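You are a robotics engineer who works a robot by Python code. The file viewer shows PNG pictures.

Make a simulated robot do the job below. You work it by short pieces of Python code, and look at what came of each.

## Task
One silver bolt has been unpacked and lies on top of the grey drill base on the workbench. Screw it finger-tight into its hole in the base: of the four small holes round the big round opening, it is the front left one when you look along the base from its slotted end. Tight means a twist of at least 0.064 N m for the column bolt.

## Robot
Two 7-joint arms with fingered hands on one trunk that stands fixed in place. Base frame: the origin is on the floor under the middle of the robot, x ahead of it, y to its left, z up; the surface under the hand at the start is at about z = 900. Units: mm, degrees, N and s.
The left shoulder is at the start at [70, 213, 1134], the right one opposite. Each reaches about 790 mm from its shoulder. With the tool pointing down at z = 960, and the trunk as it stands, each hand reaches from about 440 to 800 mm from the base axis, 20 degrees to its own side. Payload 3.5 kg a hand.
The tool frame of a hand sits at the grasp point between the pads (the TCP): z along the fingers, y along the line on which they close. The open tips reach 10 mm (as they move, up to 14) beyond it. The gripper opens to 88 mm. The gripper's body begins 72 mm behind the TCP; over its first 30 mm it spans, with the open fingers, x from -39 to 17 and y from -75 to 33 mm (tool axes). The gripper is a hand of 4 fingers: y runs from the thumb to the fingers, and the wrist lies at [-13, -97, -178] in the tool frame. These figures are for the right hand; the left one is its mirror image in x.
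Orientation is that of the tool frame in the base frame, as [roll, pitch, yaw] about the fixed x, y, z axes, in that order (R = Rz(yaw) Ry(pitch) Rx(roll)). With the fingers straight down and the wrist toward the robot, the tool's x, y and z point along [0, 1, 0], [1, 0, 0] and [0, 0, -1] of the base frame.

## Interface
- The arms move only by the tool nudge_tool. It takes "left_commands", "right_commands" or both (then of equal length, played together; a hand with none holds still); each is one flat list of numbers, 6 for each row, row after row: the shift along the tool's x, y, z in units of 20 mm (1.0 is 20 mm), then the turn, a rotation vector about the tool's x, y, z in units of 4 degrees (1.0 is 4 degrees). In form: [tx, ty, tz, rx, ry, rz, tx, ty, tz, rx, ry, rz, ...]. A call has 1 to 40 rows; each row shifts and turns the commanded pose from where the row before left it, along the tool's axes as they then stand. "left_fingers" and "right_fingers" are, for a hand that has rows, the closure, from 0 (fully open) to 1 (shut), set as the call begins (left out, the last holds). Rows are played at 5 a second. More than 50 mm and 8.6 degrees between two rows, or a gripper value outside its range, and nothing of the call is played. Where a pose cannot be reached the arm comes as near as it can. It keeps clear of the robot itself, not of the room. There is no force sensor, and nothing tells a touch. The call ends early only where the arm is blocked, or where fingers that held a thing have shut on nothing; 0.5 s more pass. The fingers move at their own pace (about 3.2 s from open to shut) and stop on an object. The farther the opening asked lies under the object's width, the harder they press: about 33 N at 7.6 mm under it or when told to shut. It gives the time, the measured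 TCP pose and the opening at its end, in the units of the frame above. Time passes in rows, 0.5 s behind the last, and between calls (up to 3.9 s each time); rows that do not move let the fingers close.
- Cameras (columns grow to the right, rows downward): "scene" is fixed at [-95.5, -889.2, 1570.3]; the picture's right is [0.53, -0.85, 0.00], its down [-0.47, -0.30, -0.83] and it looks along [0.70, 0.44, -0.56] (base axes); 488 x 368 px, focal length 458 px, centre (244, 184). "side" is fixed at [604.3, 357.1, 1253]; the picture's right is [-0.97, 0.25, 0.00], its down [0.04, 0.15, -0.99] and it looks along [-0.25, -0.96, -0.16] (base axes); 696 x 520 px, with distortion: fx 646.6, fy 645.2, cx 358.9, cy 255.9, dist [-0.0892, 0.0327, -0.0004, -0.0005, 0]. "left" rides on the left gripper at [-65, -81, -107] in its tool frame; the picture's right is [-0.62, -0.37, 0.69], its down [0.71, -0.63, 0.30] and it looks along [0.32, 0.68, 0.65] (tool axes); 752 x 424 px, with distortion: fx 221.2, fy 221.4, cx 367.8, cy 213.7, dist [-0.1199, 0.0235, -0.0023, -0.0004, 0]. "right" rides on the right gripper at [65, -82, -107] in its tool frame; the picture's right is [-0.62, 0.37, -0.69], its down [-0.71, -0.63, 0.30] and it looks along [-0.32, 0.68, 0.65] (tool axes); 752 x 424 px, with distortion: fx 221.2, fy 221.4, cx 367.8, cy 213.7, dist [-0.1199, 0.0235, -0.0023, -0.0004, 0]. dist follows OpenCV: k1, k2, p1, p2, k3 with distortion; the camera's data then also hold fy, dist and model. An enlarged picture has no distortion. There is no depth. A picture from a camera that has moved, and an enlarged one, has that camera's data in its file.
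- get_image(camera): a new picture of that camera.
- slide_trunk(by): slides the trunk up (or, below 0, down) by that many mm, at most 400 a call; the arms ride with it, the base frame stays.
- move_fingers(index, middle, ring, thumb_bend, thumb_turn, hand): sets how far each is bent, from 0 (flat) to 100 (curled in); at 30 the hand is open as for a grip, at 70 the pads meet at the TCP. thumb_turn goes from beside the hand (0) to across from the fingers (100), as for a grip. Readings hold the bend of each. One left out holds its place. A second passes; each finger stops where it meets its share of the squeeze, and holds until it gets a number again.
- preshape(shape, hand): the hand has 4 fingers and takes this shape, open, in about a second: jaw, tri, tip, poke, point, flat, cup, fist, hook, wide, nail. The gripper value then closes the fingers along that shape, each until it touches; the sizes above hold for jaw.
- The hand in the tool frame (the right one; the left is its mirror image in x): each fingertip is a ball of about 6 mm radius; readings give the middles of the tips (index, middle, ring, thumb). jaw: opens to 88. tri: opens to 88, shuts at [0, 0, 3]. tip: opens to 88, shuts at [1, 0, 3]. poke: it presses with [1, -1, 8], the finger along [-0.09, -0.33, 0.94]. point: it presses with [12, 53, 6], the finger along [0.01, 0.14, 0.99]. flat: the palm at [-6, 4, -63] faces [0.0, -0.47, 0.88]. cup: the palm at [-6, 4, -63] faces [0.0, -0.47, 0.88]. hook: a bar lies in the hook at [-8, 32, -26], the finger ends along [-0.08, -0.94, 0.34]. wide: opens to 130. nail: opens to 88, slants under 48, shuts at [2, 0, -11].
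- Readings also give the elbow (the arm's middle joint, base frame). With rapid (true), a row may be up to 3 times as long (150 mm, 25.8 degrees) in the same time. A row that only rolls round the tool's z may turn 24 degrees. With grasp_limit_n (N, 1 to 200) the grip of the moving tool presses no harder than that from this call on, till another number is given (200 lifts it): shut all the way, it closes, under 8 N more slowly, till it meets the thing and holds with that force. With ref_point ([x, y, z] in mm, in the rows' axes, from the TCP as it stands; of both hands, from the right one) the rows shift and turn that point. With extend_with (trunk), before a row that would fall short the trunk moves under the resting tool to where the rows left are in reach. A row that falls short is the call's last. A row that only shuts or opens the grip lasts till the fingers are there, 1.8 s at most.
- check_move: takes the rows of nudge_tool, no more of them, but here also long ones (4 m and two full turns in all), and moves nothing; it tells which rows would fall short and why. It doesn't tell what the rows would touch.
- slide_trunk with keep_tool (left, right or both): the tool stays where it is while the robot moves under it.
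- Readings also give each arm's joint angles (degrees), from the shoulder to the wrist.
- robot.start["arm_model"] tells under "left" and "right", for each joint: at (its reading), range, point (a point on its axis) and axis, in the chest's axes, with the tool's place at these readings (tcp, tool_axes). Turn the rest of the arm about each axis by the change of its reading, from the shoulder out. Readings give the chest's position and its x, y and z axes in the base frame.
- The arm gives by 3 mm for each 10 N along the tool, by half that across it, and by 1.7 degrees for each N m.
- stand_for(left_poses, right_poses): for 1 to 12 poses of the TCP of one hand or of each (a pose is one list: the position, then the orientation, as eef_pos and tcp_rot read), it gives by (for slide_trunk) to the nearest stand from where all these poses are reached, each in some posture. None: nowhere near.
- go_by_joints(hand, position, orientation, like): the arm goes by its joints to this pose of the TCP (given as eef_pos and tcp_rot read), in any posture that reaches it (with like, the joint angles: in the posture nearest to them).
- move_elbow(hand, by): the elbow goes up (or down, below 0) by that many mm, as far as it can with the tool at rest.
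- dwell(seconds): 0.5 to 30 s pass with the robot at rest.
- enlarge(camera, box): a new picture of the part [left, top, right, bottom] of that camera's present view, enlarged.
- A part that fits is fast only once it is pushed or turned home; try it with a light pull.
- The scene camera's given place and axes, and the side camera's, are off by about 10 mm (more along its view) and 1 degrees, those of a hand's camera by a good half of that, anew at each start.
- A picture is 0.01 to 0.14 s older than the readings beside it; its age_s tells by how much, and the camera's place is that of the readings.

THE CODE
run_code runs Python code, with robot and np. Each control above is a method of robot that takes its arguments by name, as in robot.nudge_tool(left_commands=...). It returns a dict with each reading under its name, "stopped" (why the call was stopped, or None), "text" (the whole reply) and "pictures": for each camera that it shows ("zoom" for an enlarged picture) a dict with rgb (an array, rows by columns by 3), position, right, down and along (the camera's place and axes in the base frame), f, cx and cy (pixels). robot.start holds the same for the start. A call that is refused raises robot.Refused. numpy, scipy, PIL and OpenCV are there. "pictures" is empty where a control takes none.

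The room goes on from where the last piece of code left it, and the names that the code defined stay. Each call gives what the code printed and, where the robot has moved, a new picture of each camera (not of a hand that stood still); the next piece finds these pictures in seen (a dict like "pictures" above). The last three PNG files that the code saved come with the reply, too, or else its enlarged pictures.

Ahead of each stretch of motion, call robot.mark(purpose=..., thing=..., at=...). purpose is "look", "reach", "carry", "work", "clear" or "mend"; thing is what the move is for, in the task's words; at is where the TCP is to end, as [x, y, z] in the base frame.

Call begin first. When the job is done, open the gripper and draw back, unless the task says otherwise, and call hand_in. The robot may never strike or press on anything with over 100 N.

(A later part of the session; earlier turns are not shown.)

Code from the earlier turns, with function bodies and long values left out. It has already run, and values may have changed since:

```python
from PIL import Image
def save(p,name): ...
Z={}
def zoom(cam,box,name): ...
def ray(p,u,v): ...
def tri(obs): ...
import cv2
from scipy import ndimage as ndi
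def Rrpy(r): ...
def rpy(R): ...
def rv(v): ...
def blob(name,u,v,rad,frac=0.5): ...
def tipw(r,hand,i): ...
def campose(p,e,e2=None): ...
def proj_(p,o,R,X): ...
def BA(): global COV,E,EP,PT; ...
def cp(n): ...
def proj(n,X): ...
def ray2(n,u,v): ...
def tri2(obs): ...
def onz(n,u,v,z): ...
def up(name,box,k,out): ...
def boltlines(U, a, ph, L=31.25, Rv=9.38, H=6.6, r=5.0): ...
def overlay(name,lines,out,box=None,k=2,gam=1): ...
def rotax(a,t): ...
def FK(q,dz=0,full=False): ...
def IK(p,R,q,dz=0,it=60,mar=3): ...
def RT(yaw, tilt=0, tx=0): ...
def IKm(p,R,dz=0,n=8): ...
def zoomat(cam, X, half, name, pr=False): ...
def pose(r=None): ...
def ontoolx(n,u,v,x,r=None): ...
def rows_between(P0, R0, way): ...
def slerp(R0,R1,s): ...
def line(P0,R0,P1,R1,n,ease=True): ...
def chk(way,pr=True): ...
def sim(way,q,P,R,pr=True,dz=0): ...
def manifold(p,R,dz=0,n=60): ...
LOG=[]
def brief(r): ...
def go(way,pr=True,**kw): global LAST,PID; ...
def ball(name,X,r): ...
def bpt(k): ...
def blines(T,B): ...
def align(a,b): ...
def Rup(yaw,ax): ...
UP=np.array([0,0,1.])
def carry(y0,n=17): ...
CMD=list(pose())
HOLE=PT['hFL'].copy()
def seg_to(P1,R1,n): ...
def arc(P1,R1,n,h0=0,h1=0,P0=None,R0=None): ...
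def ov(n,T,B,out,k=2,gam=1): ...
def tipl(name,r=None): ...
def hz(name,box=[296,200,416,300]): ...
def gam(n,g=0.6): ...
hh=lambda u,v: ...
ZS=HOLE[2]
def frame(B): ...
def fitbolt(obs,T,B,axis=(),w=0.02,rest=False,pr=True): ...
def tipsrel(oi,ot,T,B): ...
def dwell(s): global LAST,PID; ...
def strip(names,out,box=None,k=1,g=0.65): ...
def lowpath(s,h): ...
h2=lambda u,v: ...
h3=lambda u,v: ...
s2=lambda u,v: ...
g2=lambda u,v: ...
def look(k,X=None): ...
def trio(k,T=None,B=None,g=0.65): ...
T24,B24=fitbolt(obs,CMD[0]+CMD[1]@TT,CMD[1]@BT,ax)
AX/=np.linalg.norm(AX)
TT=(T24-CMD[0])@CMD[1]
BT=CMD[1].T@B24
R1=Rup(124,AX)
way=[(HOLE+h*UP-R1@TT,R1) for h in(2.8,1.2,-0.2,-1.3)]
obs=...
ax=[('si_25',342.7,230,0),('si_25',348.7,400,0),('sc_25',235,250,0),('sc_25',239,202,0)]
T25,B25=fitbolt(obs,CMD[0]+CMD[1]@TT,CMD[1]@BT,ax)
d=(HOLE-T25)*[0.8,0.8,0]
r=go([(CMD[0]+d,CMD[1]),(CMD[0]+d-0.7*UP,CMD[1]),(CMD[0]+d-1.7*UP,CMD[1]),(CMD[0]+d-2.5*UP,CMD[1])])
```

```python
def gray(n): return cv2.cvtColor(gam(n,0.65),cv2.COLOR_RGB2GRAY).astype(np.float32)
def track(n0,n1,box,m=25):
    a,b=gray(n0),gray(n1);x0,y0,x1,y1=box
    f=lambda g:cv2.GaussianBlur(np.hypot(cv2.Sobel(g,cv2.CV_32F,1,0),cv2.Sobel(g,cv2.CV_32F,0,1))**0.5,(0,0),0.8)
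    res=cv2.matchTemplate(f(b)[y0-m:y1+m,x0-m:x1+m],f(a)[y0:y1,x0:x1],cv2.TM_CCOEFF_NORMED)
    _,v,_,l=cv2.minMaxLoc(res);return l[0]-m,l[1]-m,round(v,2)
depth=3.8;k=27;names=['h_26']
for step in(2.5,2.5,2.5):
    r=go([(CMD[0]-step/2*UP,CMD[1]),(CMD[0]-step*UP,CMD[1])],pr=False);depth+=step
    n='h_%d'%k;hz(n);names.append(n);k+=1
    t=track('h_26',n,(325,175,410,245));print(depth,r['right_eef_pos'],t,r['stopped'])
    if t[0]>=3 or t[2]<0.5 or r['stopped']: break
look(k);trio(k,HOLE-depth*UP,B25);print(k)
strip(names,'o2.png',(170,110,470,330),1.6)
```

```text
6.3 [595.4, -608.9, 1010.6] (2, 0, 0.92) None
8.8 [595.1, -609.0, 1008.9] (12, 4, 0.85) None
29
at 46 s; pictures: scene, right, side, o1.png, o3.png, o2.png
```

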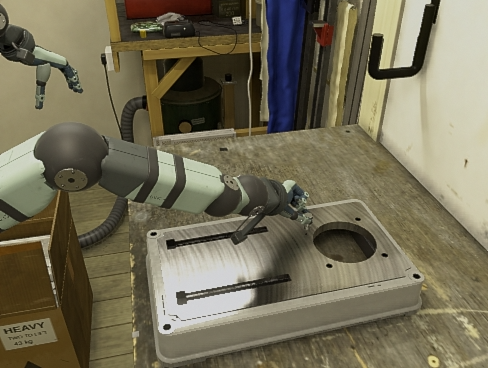

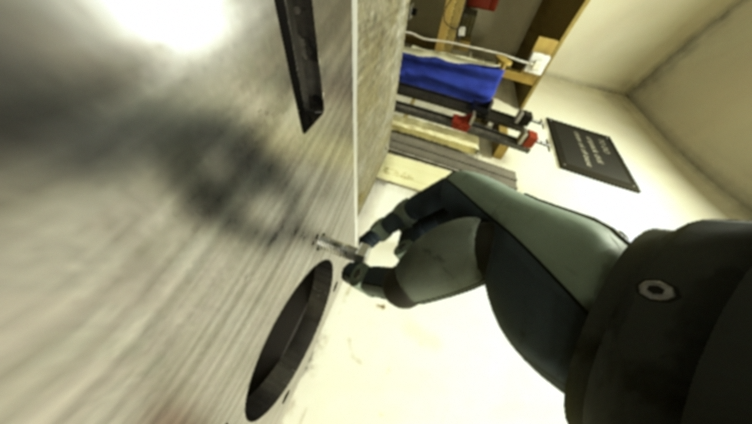

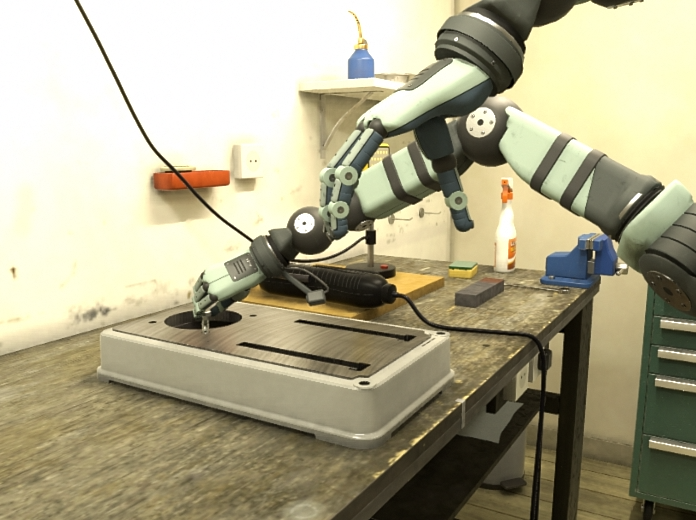

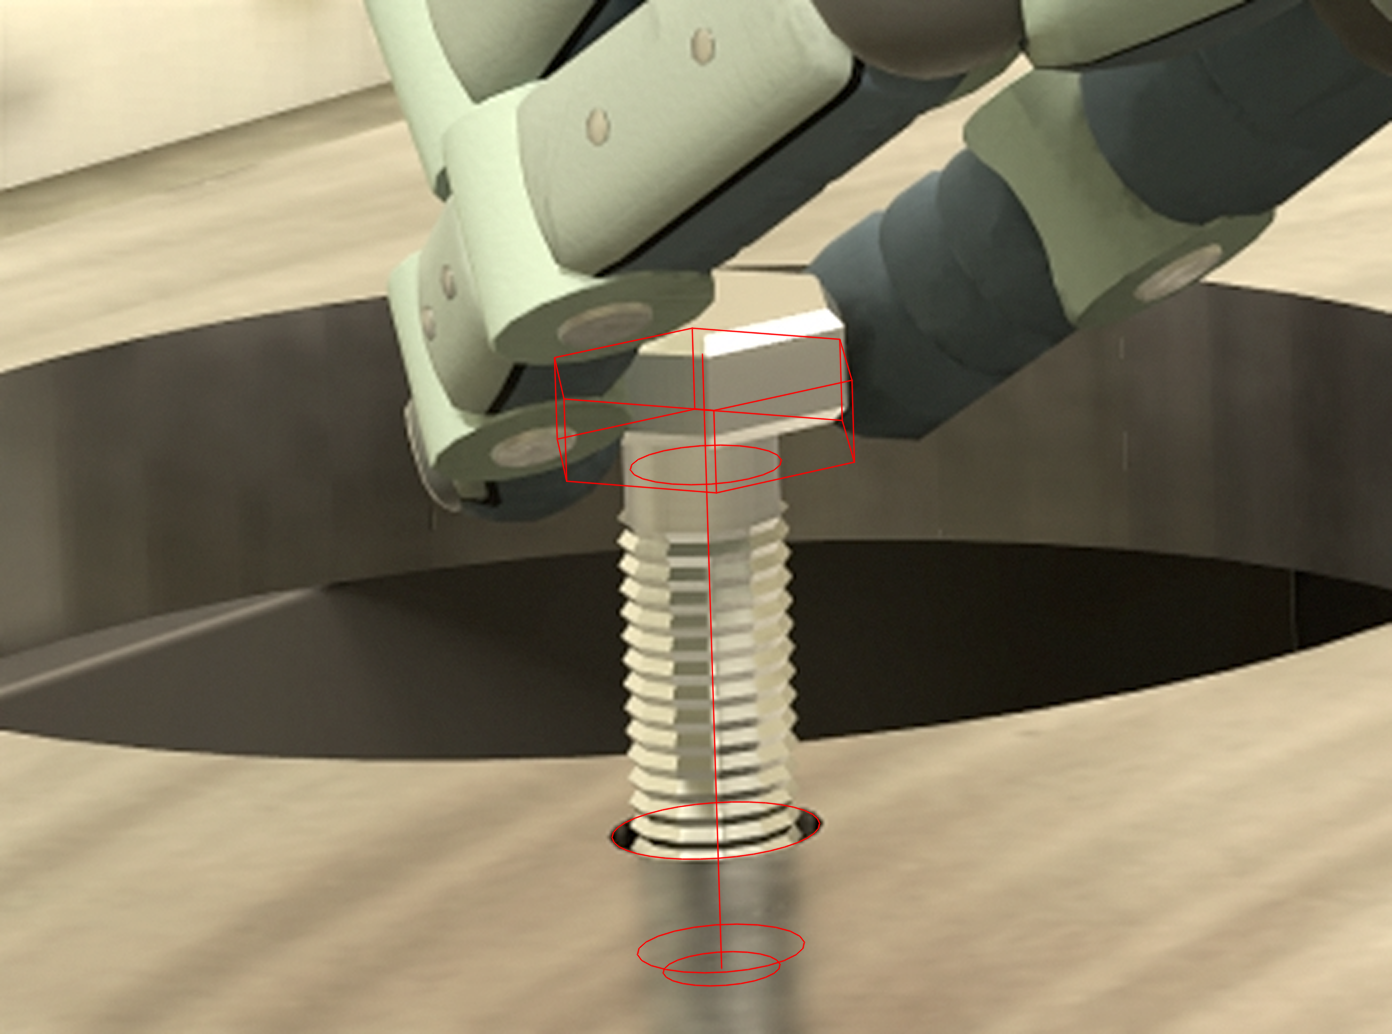

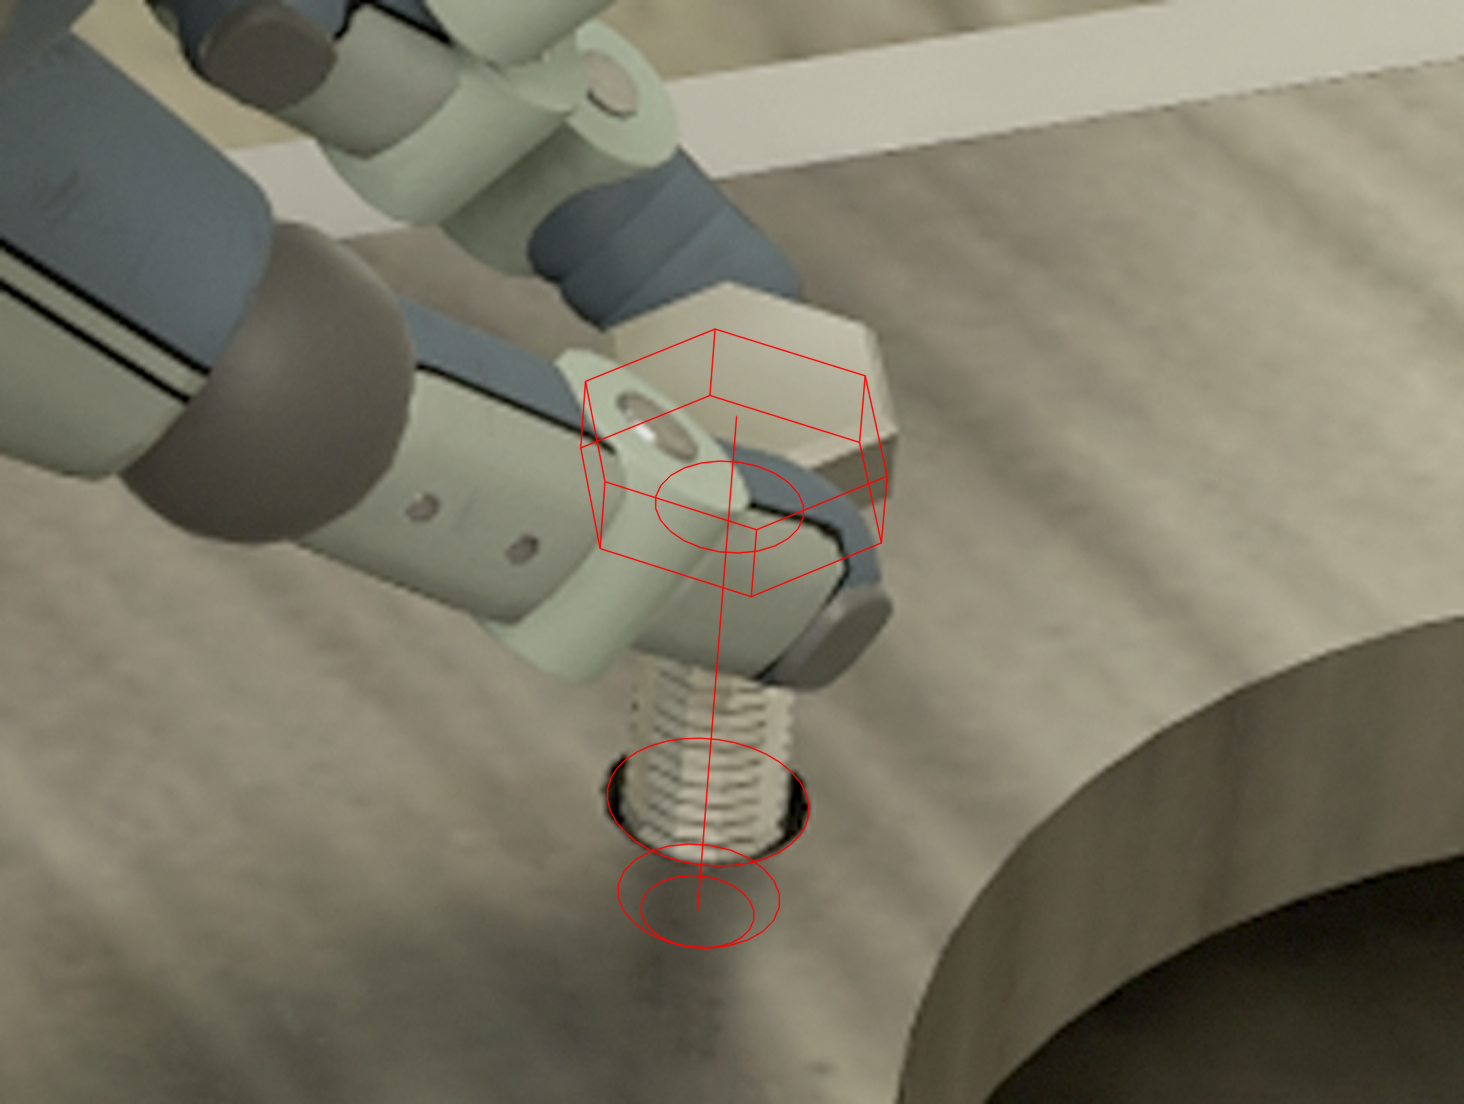

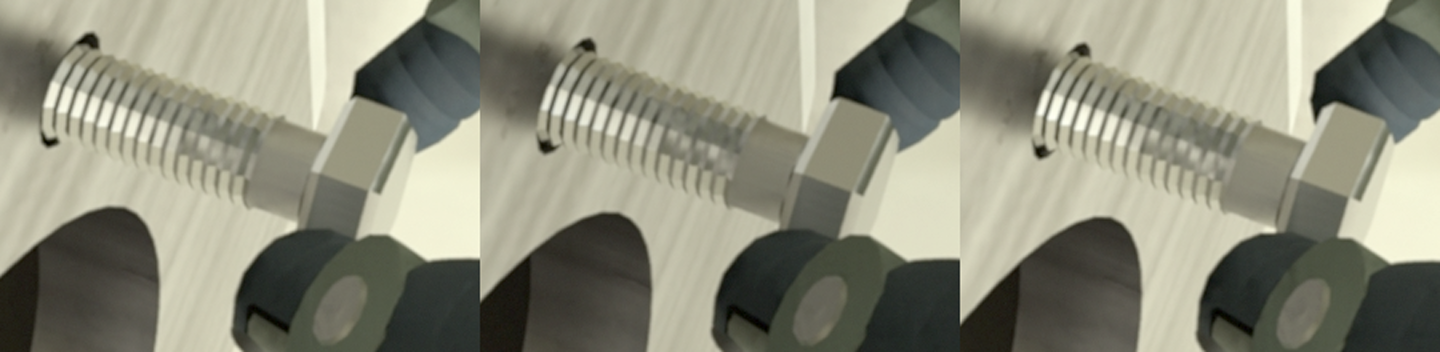

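```python
g3=lambda u,v:(170+(u-960)/1.6,110+v/1.6)
obs=[('si_29',(0,0),424,204),('si_29',(0,1),422.5,163),('si_29',(-1,0),353.5,219),('si_29',(-1,1),352,178),('sc_29',(2,1),299,145),('sc_29',(2,0),297,166),
('h_29',(0,0))+g3(1299,180),('h_29',(0,1))+g3(1349,198),('h_29',(-1,0))+g3(1338,102),('h_29',(-1,1))+g3(1386,120),('h_29',HOLE)+g3(1061,100)]
ax=[('si_29',352,266,0),('si_29',356.5,410,0),('sc_29',235,264,0),('sc_29',238,230,0)]
T29,B29=fitbolt(obs,HOLE-5.4*UP,B25,ax);print(T29-HOLE,B29[:,2],'az0',np.degrees(np.arctan2(B29[1,0],B29[0,0])))
def turn(P,R,ang,dz=0,C=None):
    C=HOLE if C is None else C;Q=rv([0,0,ang]);return C+Q@(P-C)+dz*UP,Q@R
# axis of the bolt in the commanded frame = hole minus the arm's steady error
ERR=np.array([-1.6,0.2,0])
way=[turn(CMD[0],CMD[1],-a,-0.3*a/70,HOLE-ERR) for a in(3,9,16,23,30,37,44,51,58,64,68,70)]
c=chk(way+[turn(CMD[0],CMD[1],-76,0,HOLE-ERR)])
print((T29+35*B29[:,2]-ERR-CMD[0])@CMD[1])
```

```text
fit res [-0.07 -0.01 -0.06 -0.02  0.11 -0.03  0.11 -0.08  0.01 -0.09 -0.06  0.14 -0.   -0.15  0.15 -0.03 -0.17  0.06 -0.04  0.05 -0.01  0.22 -0.1   0.01
 -0.04  0.07] cam [-1.03  1.81 -0.15]
tip [ 596.09 -611.9   972.28] elev 89.6 az -133.2 phase 105.9 head [ 595.92 -612.09 1007.68]
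[ 0.18092655  0.38973983 -5.52256757] [-0.00491975 -0.00523373  0.9999742 ] az0 152.63206100411443
every row is in reach
[-1.48771973 -1.08948331  2.19155665]
at 46 s; pictures: scene, side
```

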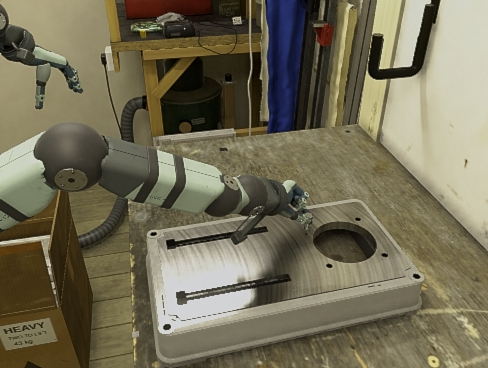

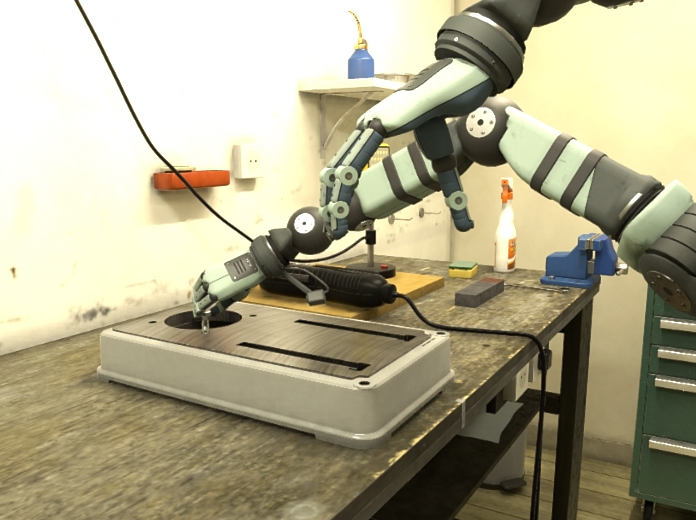

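```python
robot.mark(purpose='work',thing='silver bolt in the front left hole',at=[596.,-612.,1008.])
C=HOLE-ERR*0.8
way=[turn(CMD[0],CMD[1],-a,0,C) for a in(3,9,16,23,30,35)]
r=go(way);R30=r
look(30);trio(30,T29,rv([0,0,-35])@B29)
```

```text
t 47.2 stop None pos [597.3, -609.1, 1008.3] rot [177.7, 47.8, 87.1] w 16.5
  tips [-0.1, 13.1, 2.2] [-0.3, -14.1, 1.5] bend [64.0, 98.0, 99.0, 63.0, 100.0] q [133.0, 29.4, -11.0, 73.7, 19.0, 6.7, -59.2] chest [2.7, -2.4, 1134.6]
  err [-1.4  0.8  0.6] [-0.   -0.05 -0.2 ]
at 47 s; pictures: scene, right, side, o1.png, o2.png, o3.png
```

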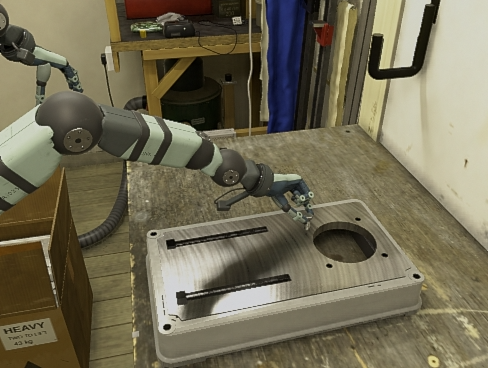

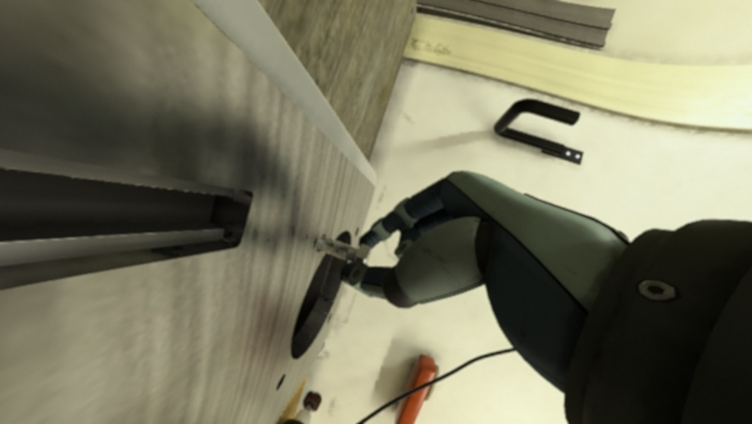

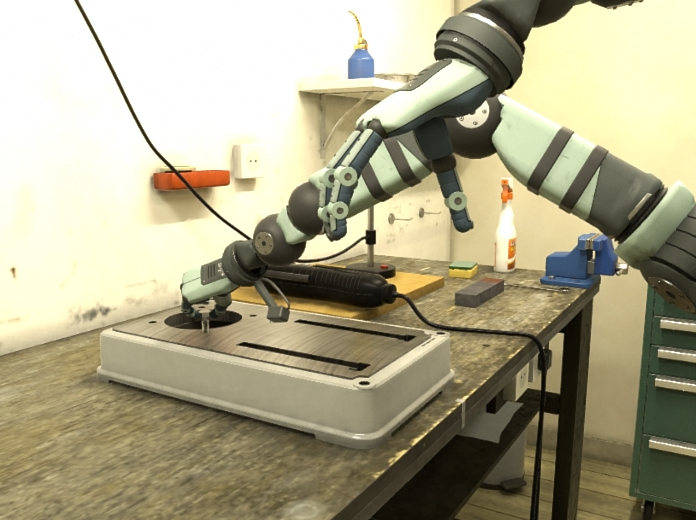

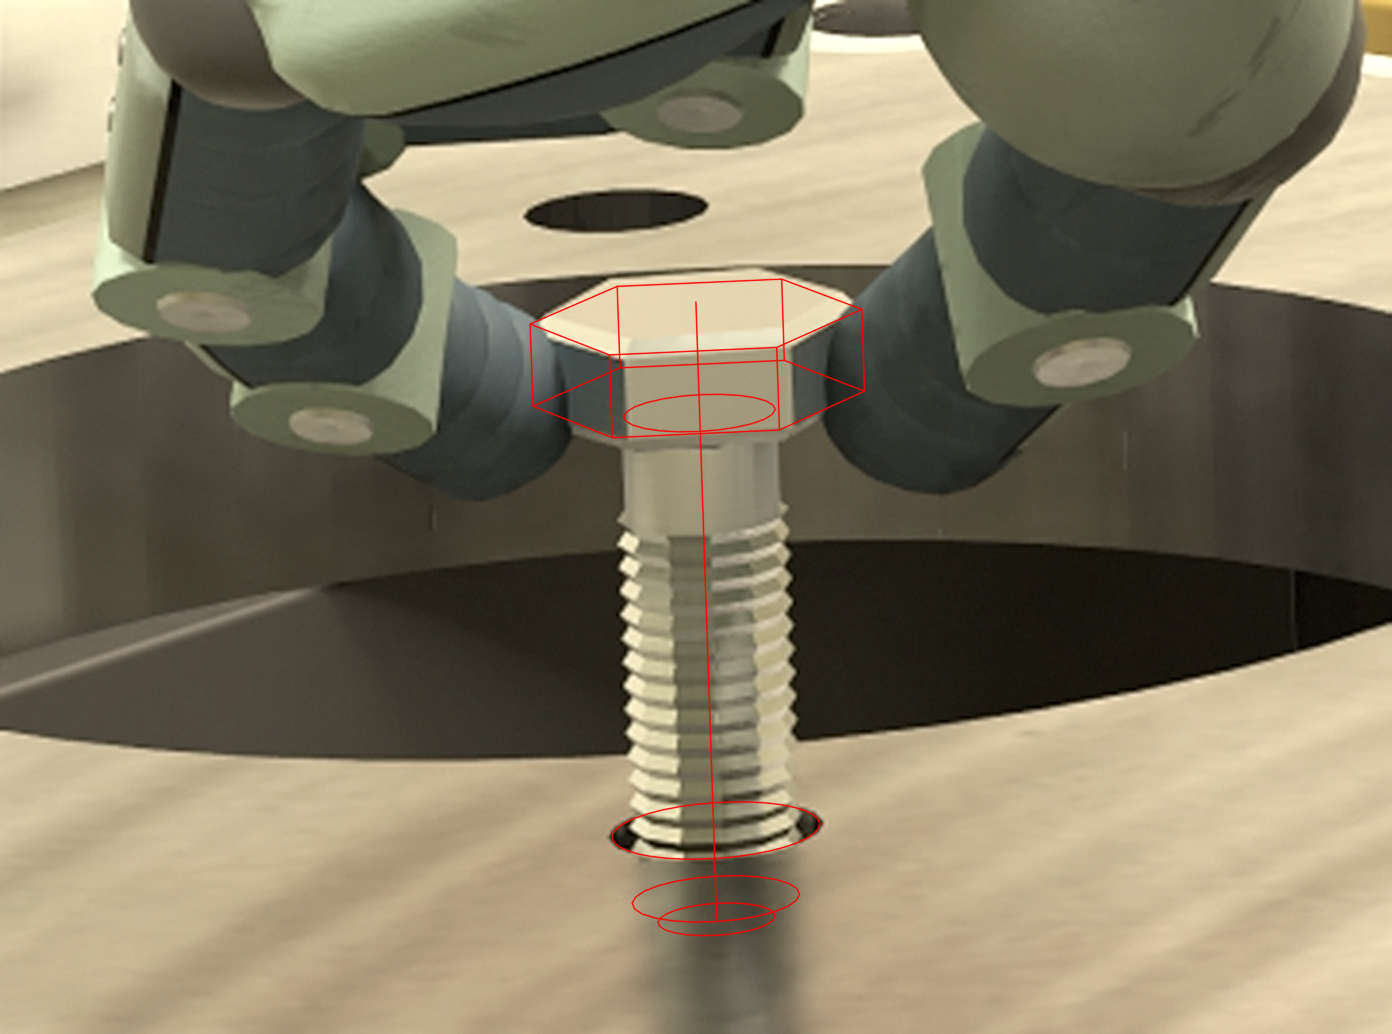

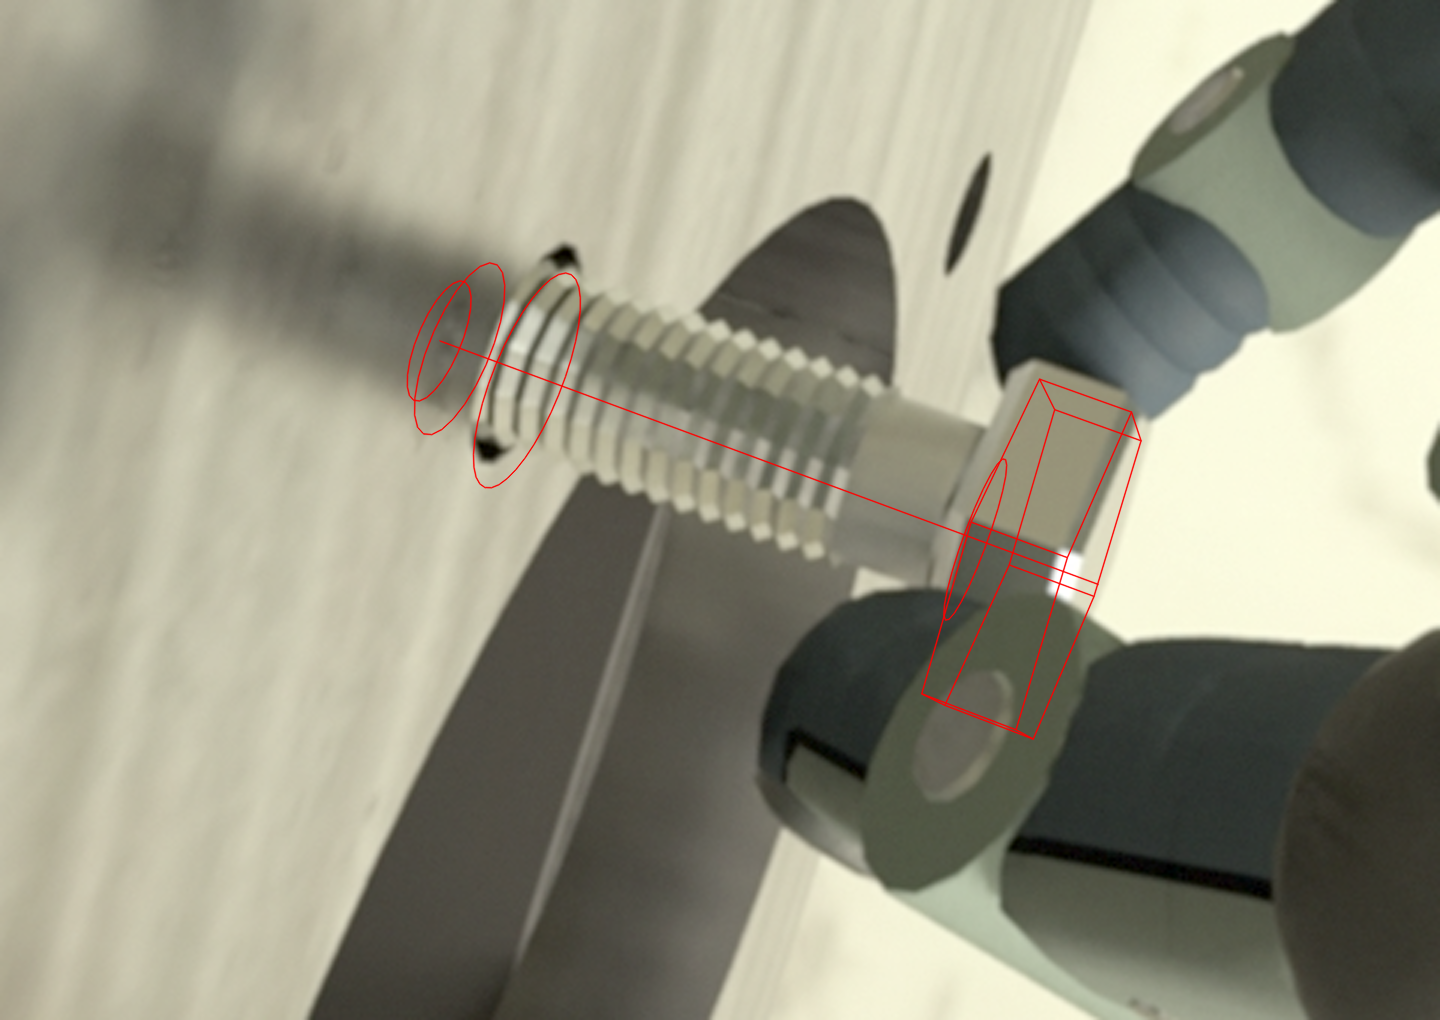

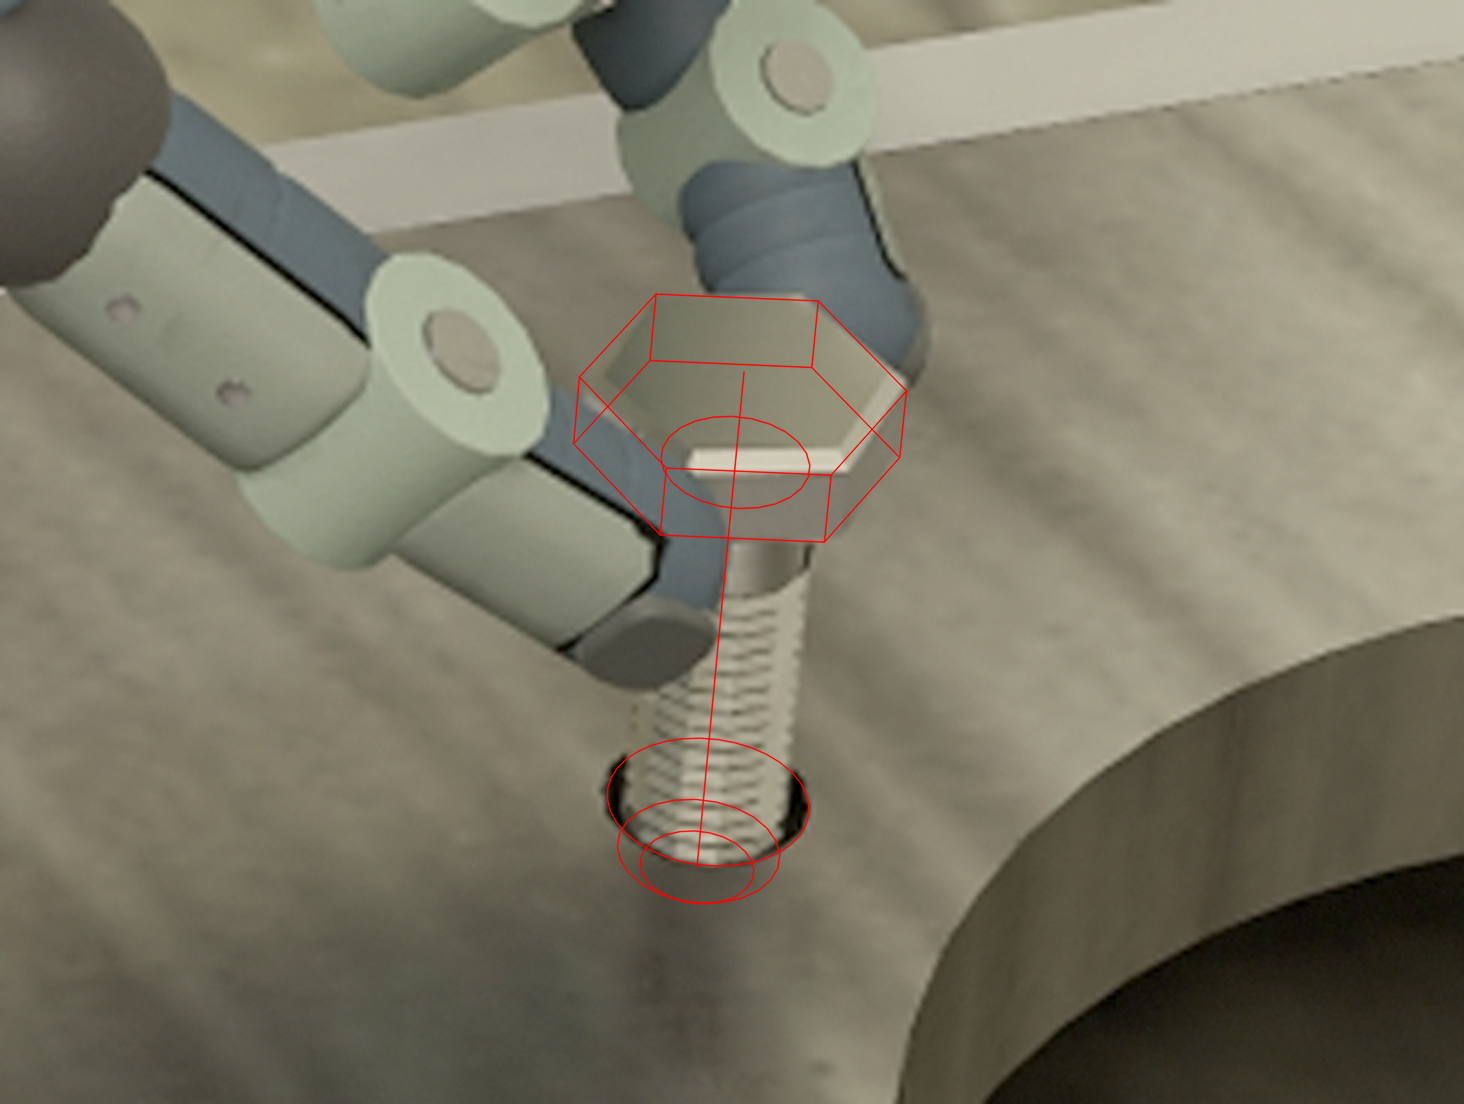

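```python
way=[turn(CMD[0],CMD[1],-a,dz,C) for a,dz in((3,0),(9,0),(16,0),(23,0.3),(30,0.9),(36,1.5),(38,1.8))]
chk(way)
r=go(way);R31=r
look(31);trio(31,T29,rv([0,0,-68])@B29)
strip(['si_29','si_30','si_31'],'o2.png',(250,110,460,450),2.5,0.8)
```

```text
every row is in reach
t 49.0 stop None pos [599.1, -612.0, 1008.9] rot [177.7, 47.9, 49.0] w 12.0
  tips [-0.1, 13.1, 2.2] [-0.3, -14.4, 3.2] bend [63.0, 98.0, 100.0, 65.0, 100.0] q [94.5, 16.7, -31.2, 15.1, 38.5, -48.8, -25.7] chest [2.3, -1.9, 1133.6]
  err [-0.8 -0.6 -0.6] [-0.11  0.03 -0.3 ]
at 49 s; pictures: scene, right, side, o1.png, o3.png, o2.png
```

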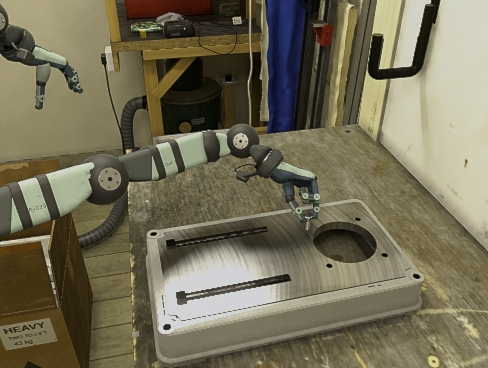

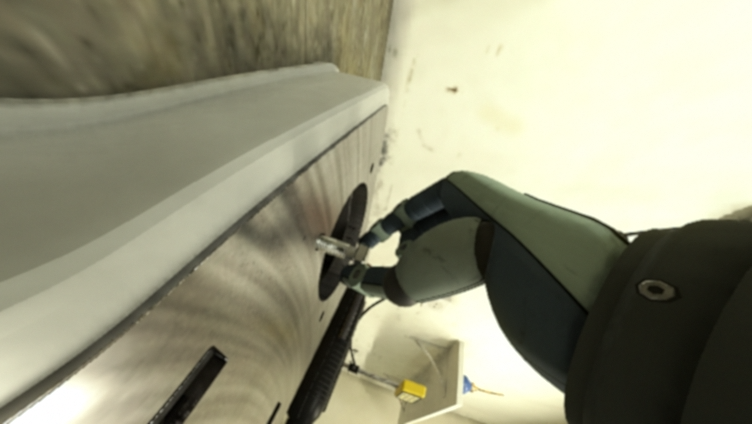

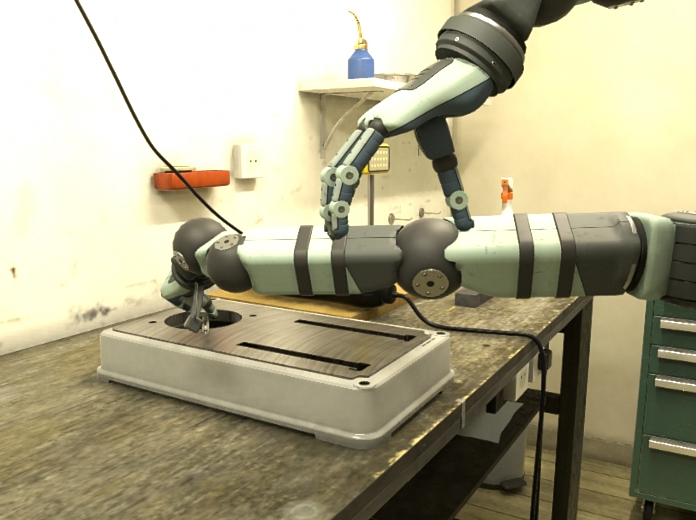

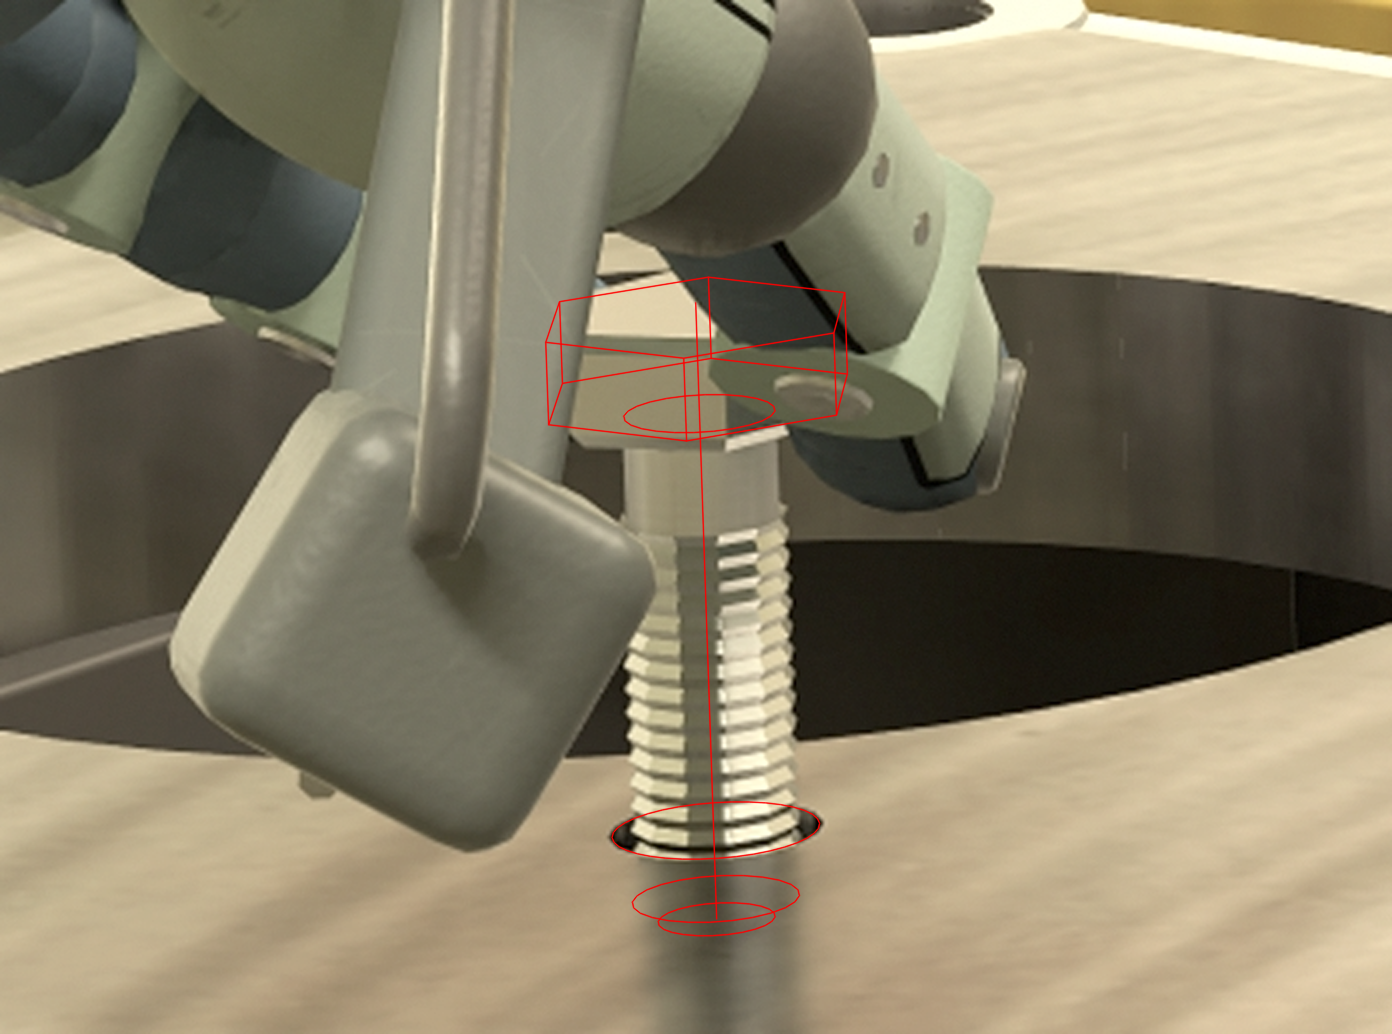

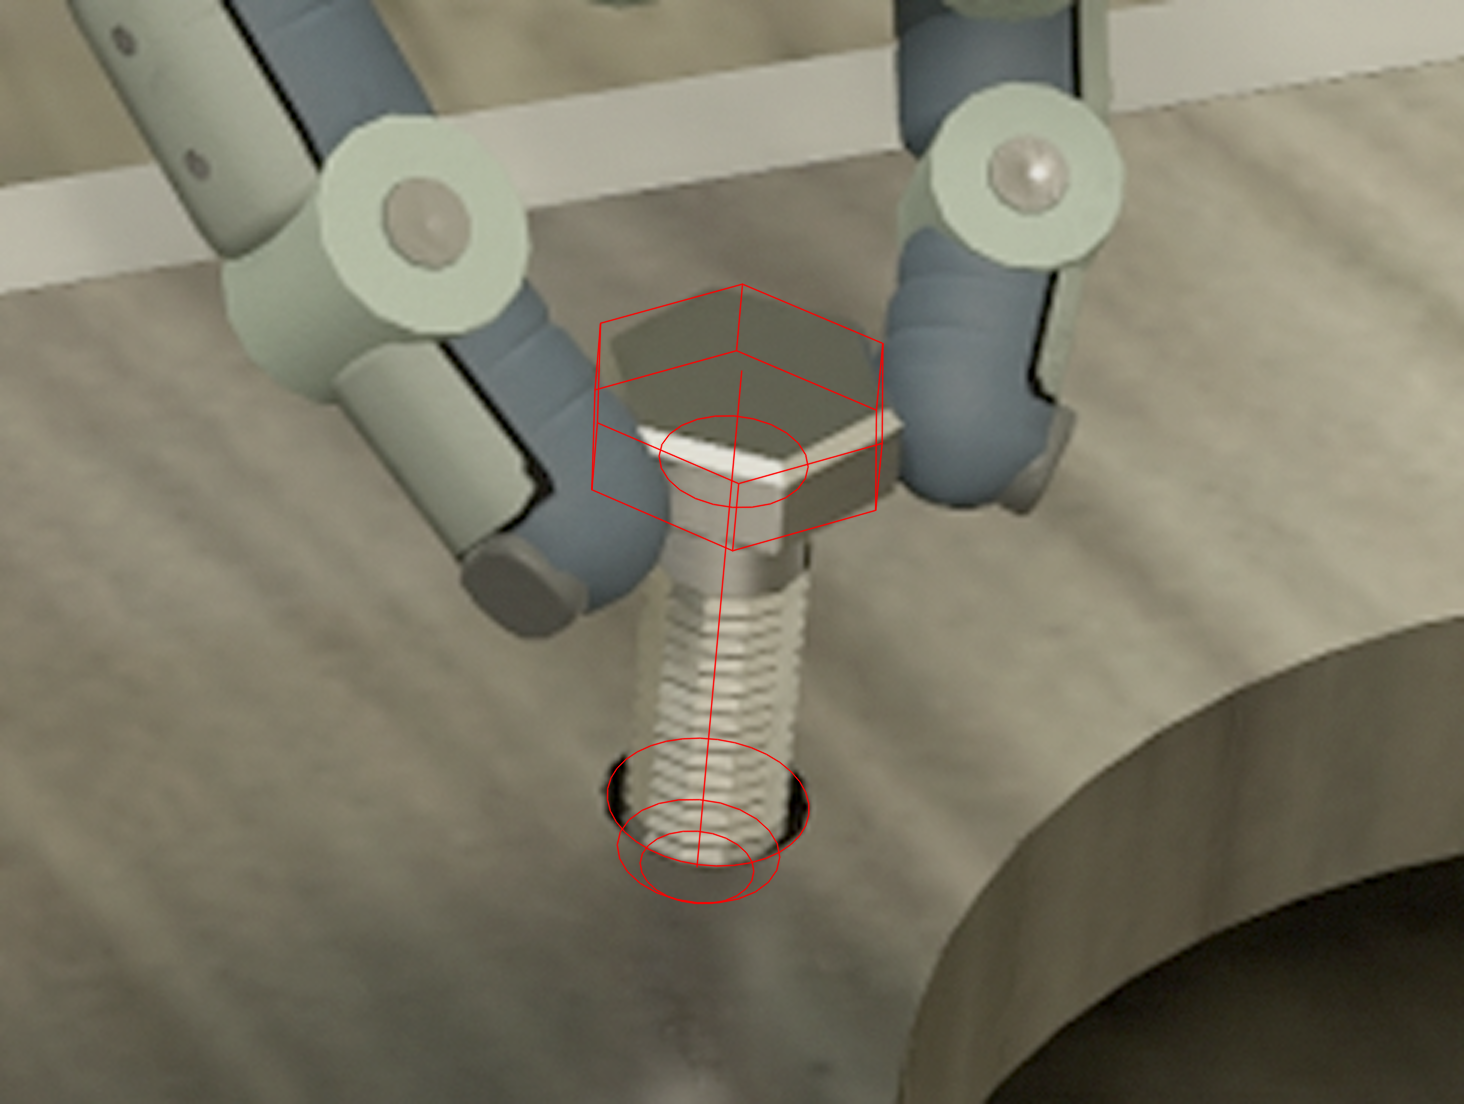

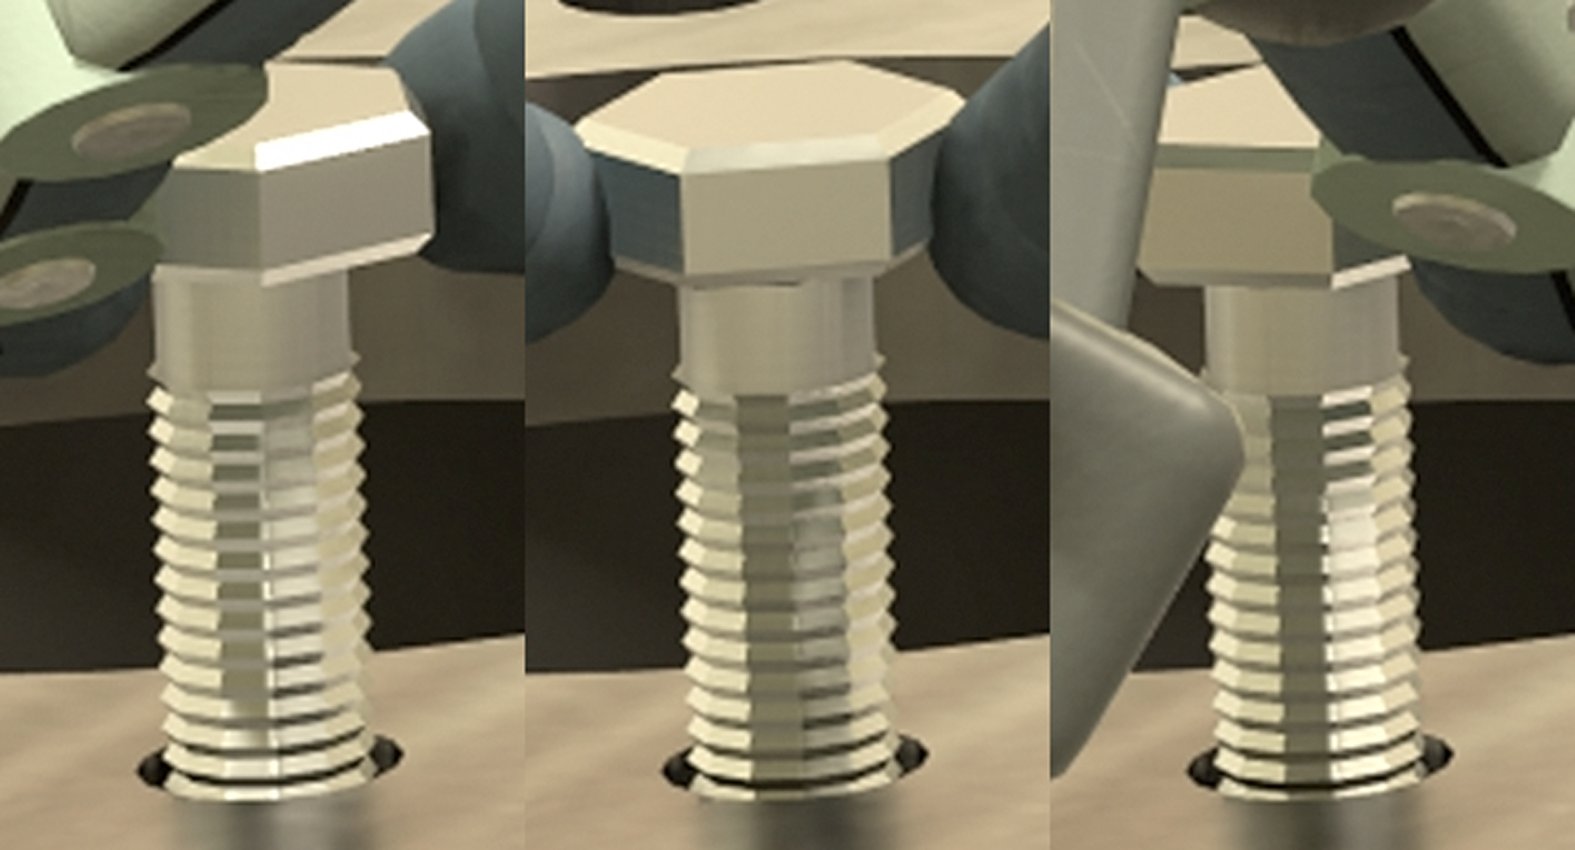

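```python
AXP=T29+33*B29[:,2];AXP[2]=ZS;print(AXP,HOLE)
for nm,l,oi,ot in(('30',LOG[-2],[('si_30',236,201),('sc_30',276,107)],[('si_30',469,191),('sc_30',204,183)]),('31',LOG[-1],None,[('si_31',448,200),('sc_31',184.5,168.5)]),('29',LOG[-3],[('si_29',262,212),('sc_29',235,98)],[('si_29',452,165),('sc_29',256,191)])):
    for o,nom in((oi,[0.3,13.3,2.8]),(ot,[0,-14.2,2.0])):
        if o: t=tri2(o);print(nm,t,'rel',(t[0]-AXP).round(1),'err',(t[0]-l[1]-l[2]@nom).round(1))
```

```text
[ 595.9303586  -612.07383455  977.8015574 ] [ 595.9117837  -612.29086114  977.8015574 ]
30 (array([ 609.36, -611.61, 1006.02]), [0.11, 0.11]) rel [13.4  0.5 28.2] err [-2.6  0.4  0.1]
30 (array([ 581.84, -610.12, 1005.97]), [0.27, 0.27]) rel [-14.1   2.   28.2] err [-2.7  1.   0. ]
31 (array([ 584.26, -605.25, 1006.01]), [0.06, 0.06]) rel [-11.7   6.8  28.2] err [-3.7 -1.7 -1.8]
29 (array([ 606.58, -604.37, 1006.59]), [0.47, 0.47]) rel [10.6  7.7 28.8] err [-2.5 -0.8  0.7]
29 (array([ 583.52, -619.56, 1006.96]), [0.26, 0.26]) rel [-12.4  -7.5  29.2] err [-2.5 -0.9  1. ]
at 49 s; pictures: none, as the robot has not moved
```

```python
ERR=np.array([-2.6,-0.1,0.2]);PIN=np.array([0.15,0.0,2.4]);AXP=np.array([595.92,-612.15,ZS])
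def edges(n,h,ph):
    # h: height of the head's underside over the base
    o,_=cp(n);t=np.radians(ph+60*np.arange(7));u=np.stack([np.cos(t),np.sin(t),0*t],1)
    top=AXP+8.85*u+(h+7.0)*UP;a=AXP+9.85*u+(h+6.05)*UP;b=AXP+9.85*u+(h+0.9)*UP
    v=o-AXP;v[2]=0;v/=np.linalg.norm(v);vis=((u[:6]+u[1:])@v)>0.15
    S_=[(top[i],top[i+1]) for i in range(6)]
    for i in range(6):
        if vis[i]: S_+=[(a[i],a[i+1]),(b[i],b[i+1])]
        if vis[i] or vis[i-1]: S_+=[(a[i],b[i])]*2
    return np.array(S_)
def state(names,h0,dh=1.0,st=0.06):
    G=[]
    for n in names:
        g=cv2.GaussianBlur(gray(n),(0,0),0.8);G.append((cv2.Sobel(g,cv2.CV_32F,1,0),cv2.Sobel(g,cv2.CV_32F,0,1),cp(n)))
    ss=np.linspace(0.1,0.9,9)[None,:,None]
    def score(h,ph):
        s=0
        for n,(gx,gy,(o,R)) in zip(names,G):
            q=proj_(Z[n],o,R,edges(n,h,ph))[0]-0.5;d=q[:,1]-q[:,0];d/=np.linalg.norm(d,axis=1)[:,None]
            p=q[:,:1]+ss*(q[:,1:]-q[:,:1]);c=[p[...,1],p[...,0]]
            e=np.abs(ndi.map_coordinates(gx,c,order=1)*d[:,1:]-ndi.map_coordinates(gy,c,order=1)*d[:,:1])
            s+=np.sqrt(np.minimum(e,120)).mean()
        return s
    best=max((score(h,ph),h,ph) for h in np.arange(h0-dh,h0+dh,0.2) for ph in range(0,60,3))
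    best=max((score(h,ph),h,ph) for h in best[1]+np.arange(-.2,.21,.04) for ph in best[2]+np.arange(-3,3.1,.5))
    return round(best[1],2),best[2]%60,round(best[0],2)
for k in(29,30,31): print(k,state(['si_%d'%k,'sc_%d'%k],26.4))
def grip(y,h,t=46): R=RT(y,t);return AXP+(h+3.5)*UP-ERR-R@PIN,R
r=go([tuple(CMD)],right_fingers=0.72,grasp_limit_n=8)
look(32);st=state(['si_32','sc_32'],26.3);print(st)
def show(k,st,out='o1.png',cams_=('si','sc')):
    ims=[]
    for c in cams_:
        n='%s_%s'%(c,k);a=overlay(n,list(edges(n,st[0],st[1])),None,None,2 if c=='si' else 3,0.7);ims.append(a[:1000,300:1150])
    Image.fromarray(np.hstack(ims)).save(out)
show(32,st)
```

```text
29 (np.float64(26.48), np.float64(33.0), np.float64(13.44))
30 (np.float64(26.36), np.float64(3.5), np.float64(13.34))
31 (np.float64(26.28), np.float64(39.0), np.float64(11.85))
t 51.1 stop None pos [598.2, -610.0, 1010.4] rot [177.7, 47.8, 49.4] w 25.8
  tips [-0.3, 19.1, 3.3] [-0.3, -19.8, 1.6] bend [58.0, 93.0, 95.0, 58.0, 100.0] q [95.5, 16.5, -28.0, 16.1, 41.6, -46.3, -29.3] chest [3.3, -1.3, 1134.7]
  err [-1.7  1.4  0.9] [-0.03 -0.04  0.1 ]
(np.float64(26.26), np.float64(32.5), np.float64(13.83))
at 51 s; pictures: scene, right, side, si_32.png, sc_32.png, o1.png
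```

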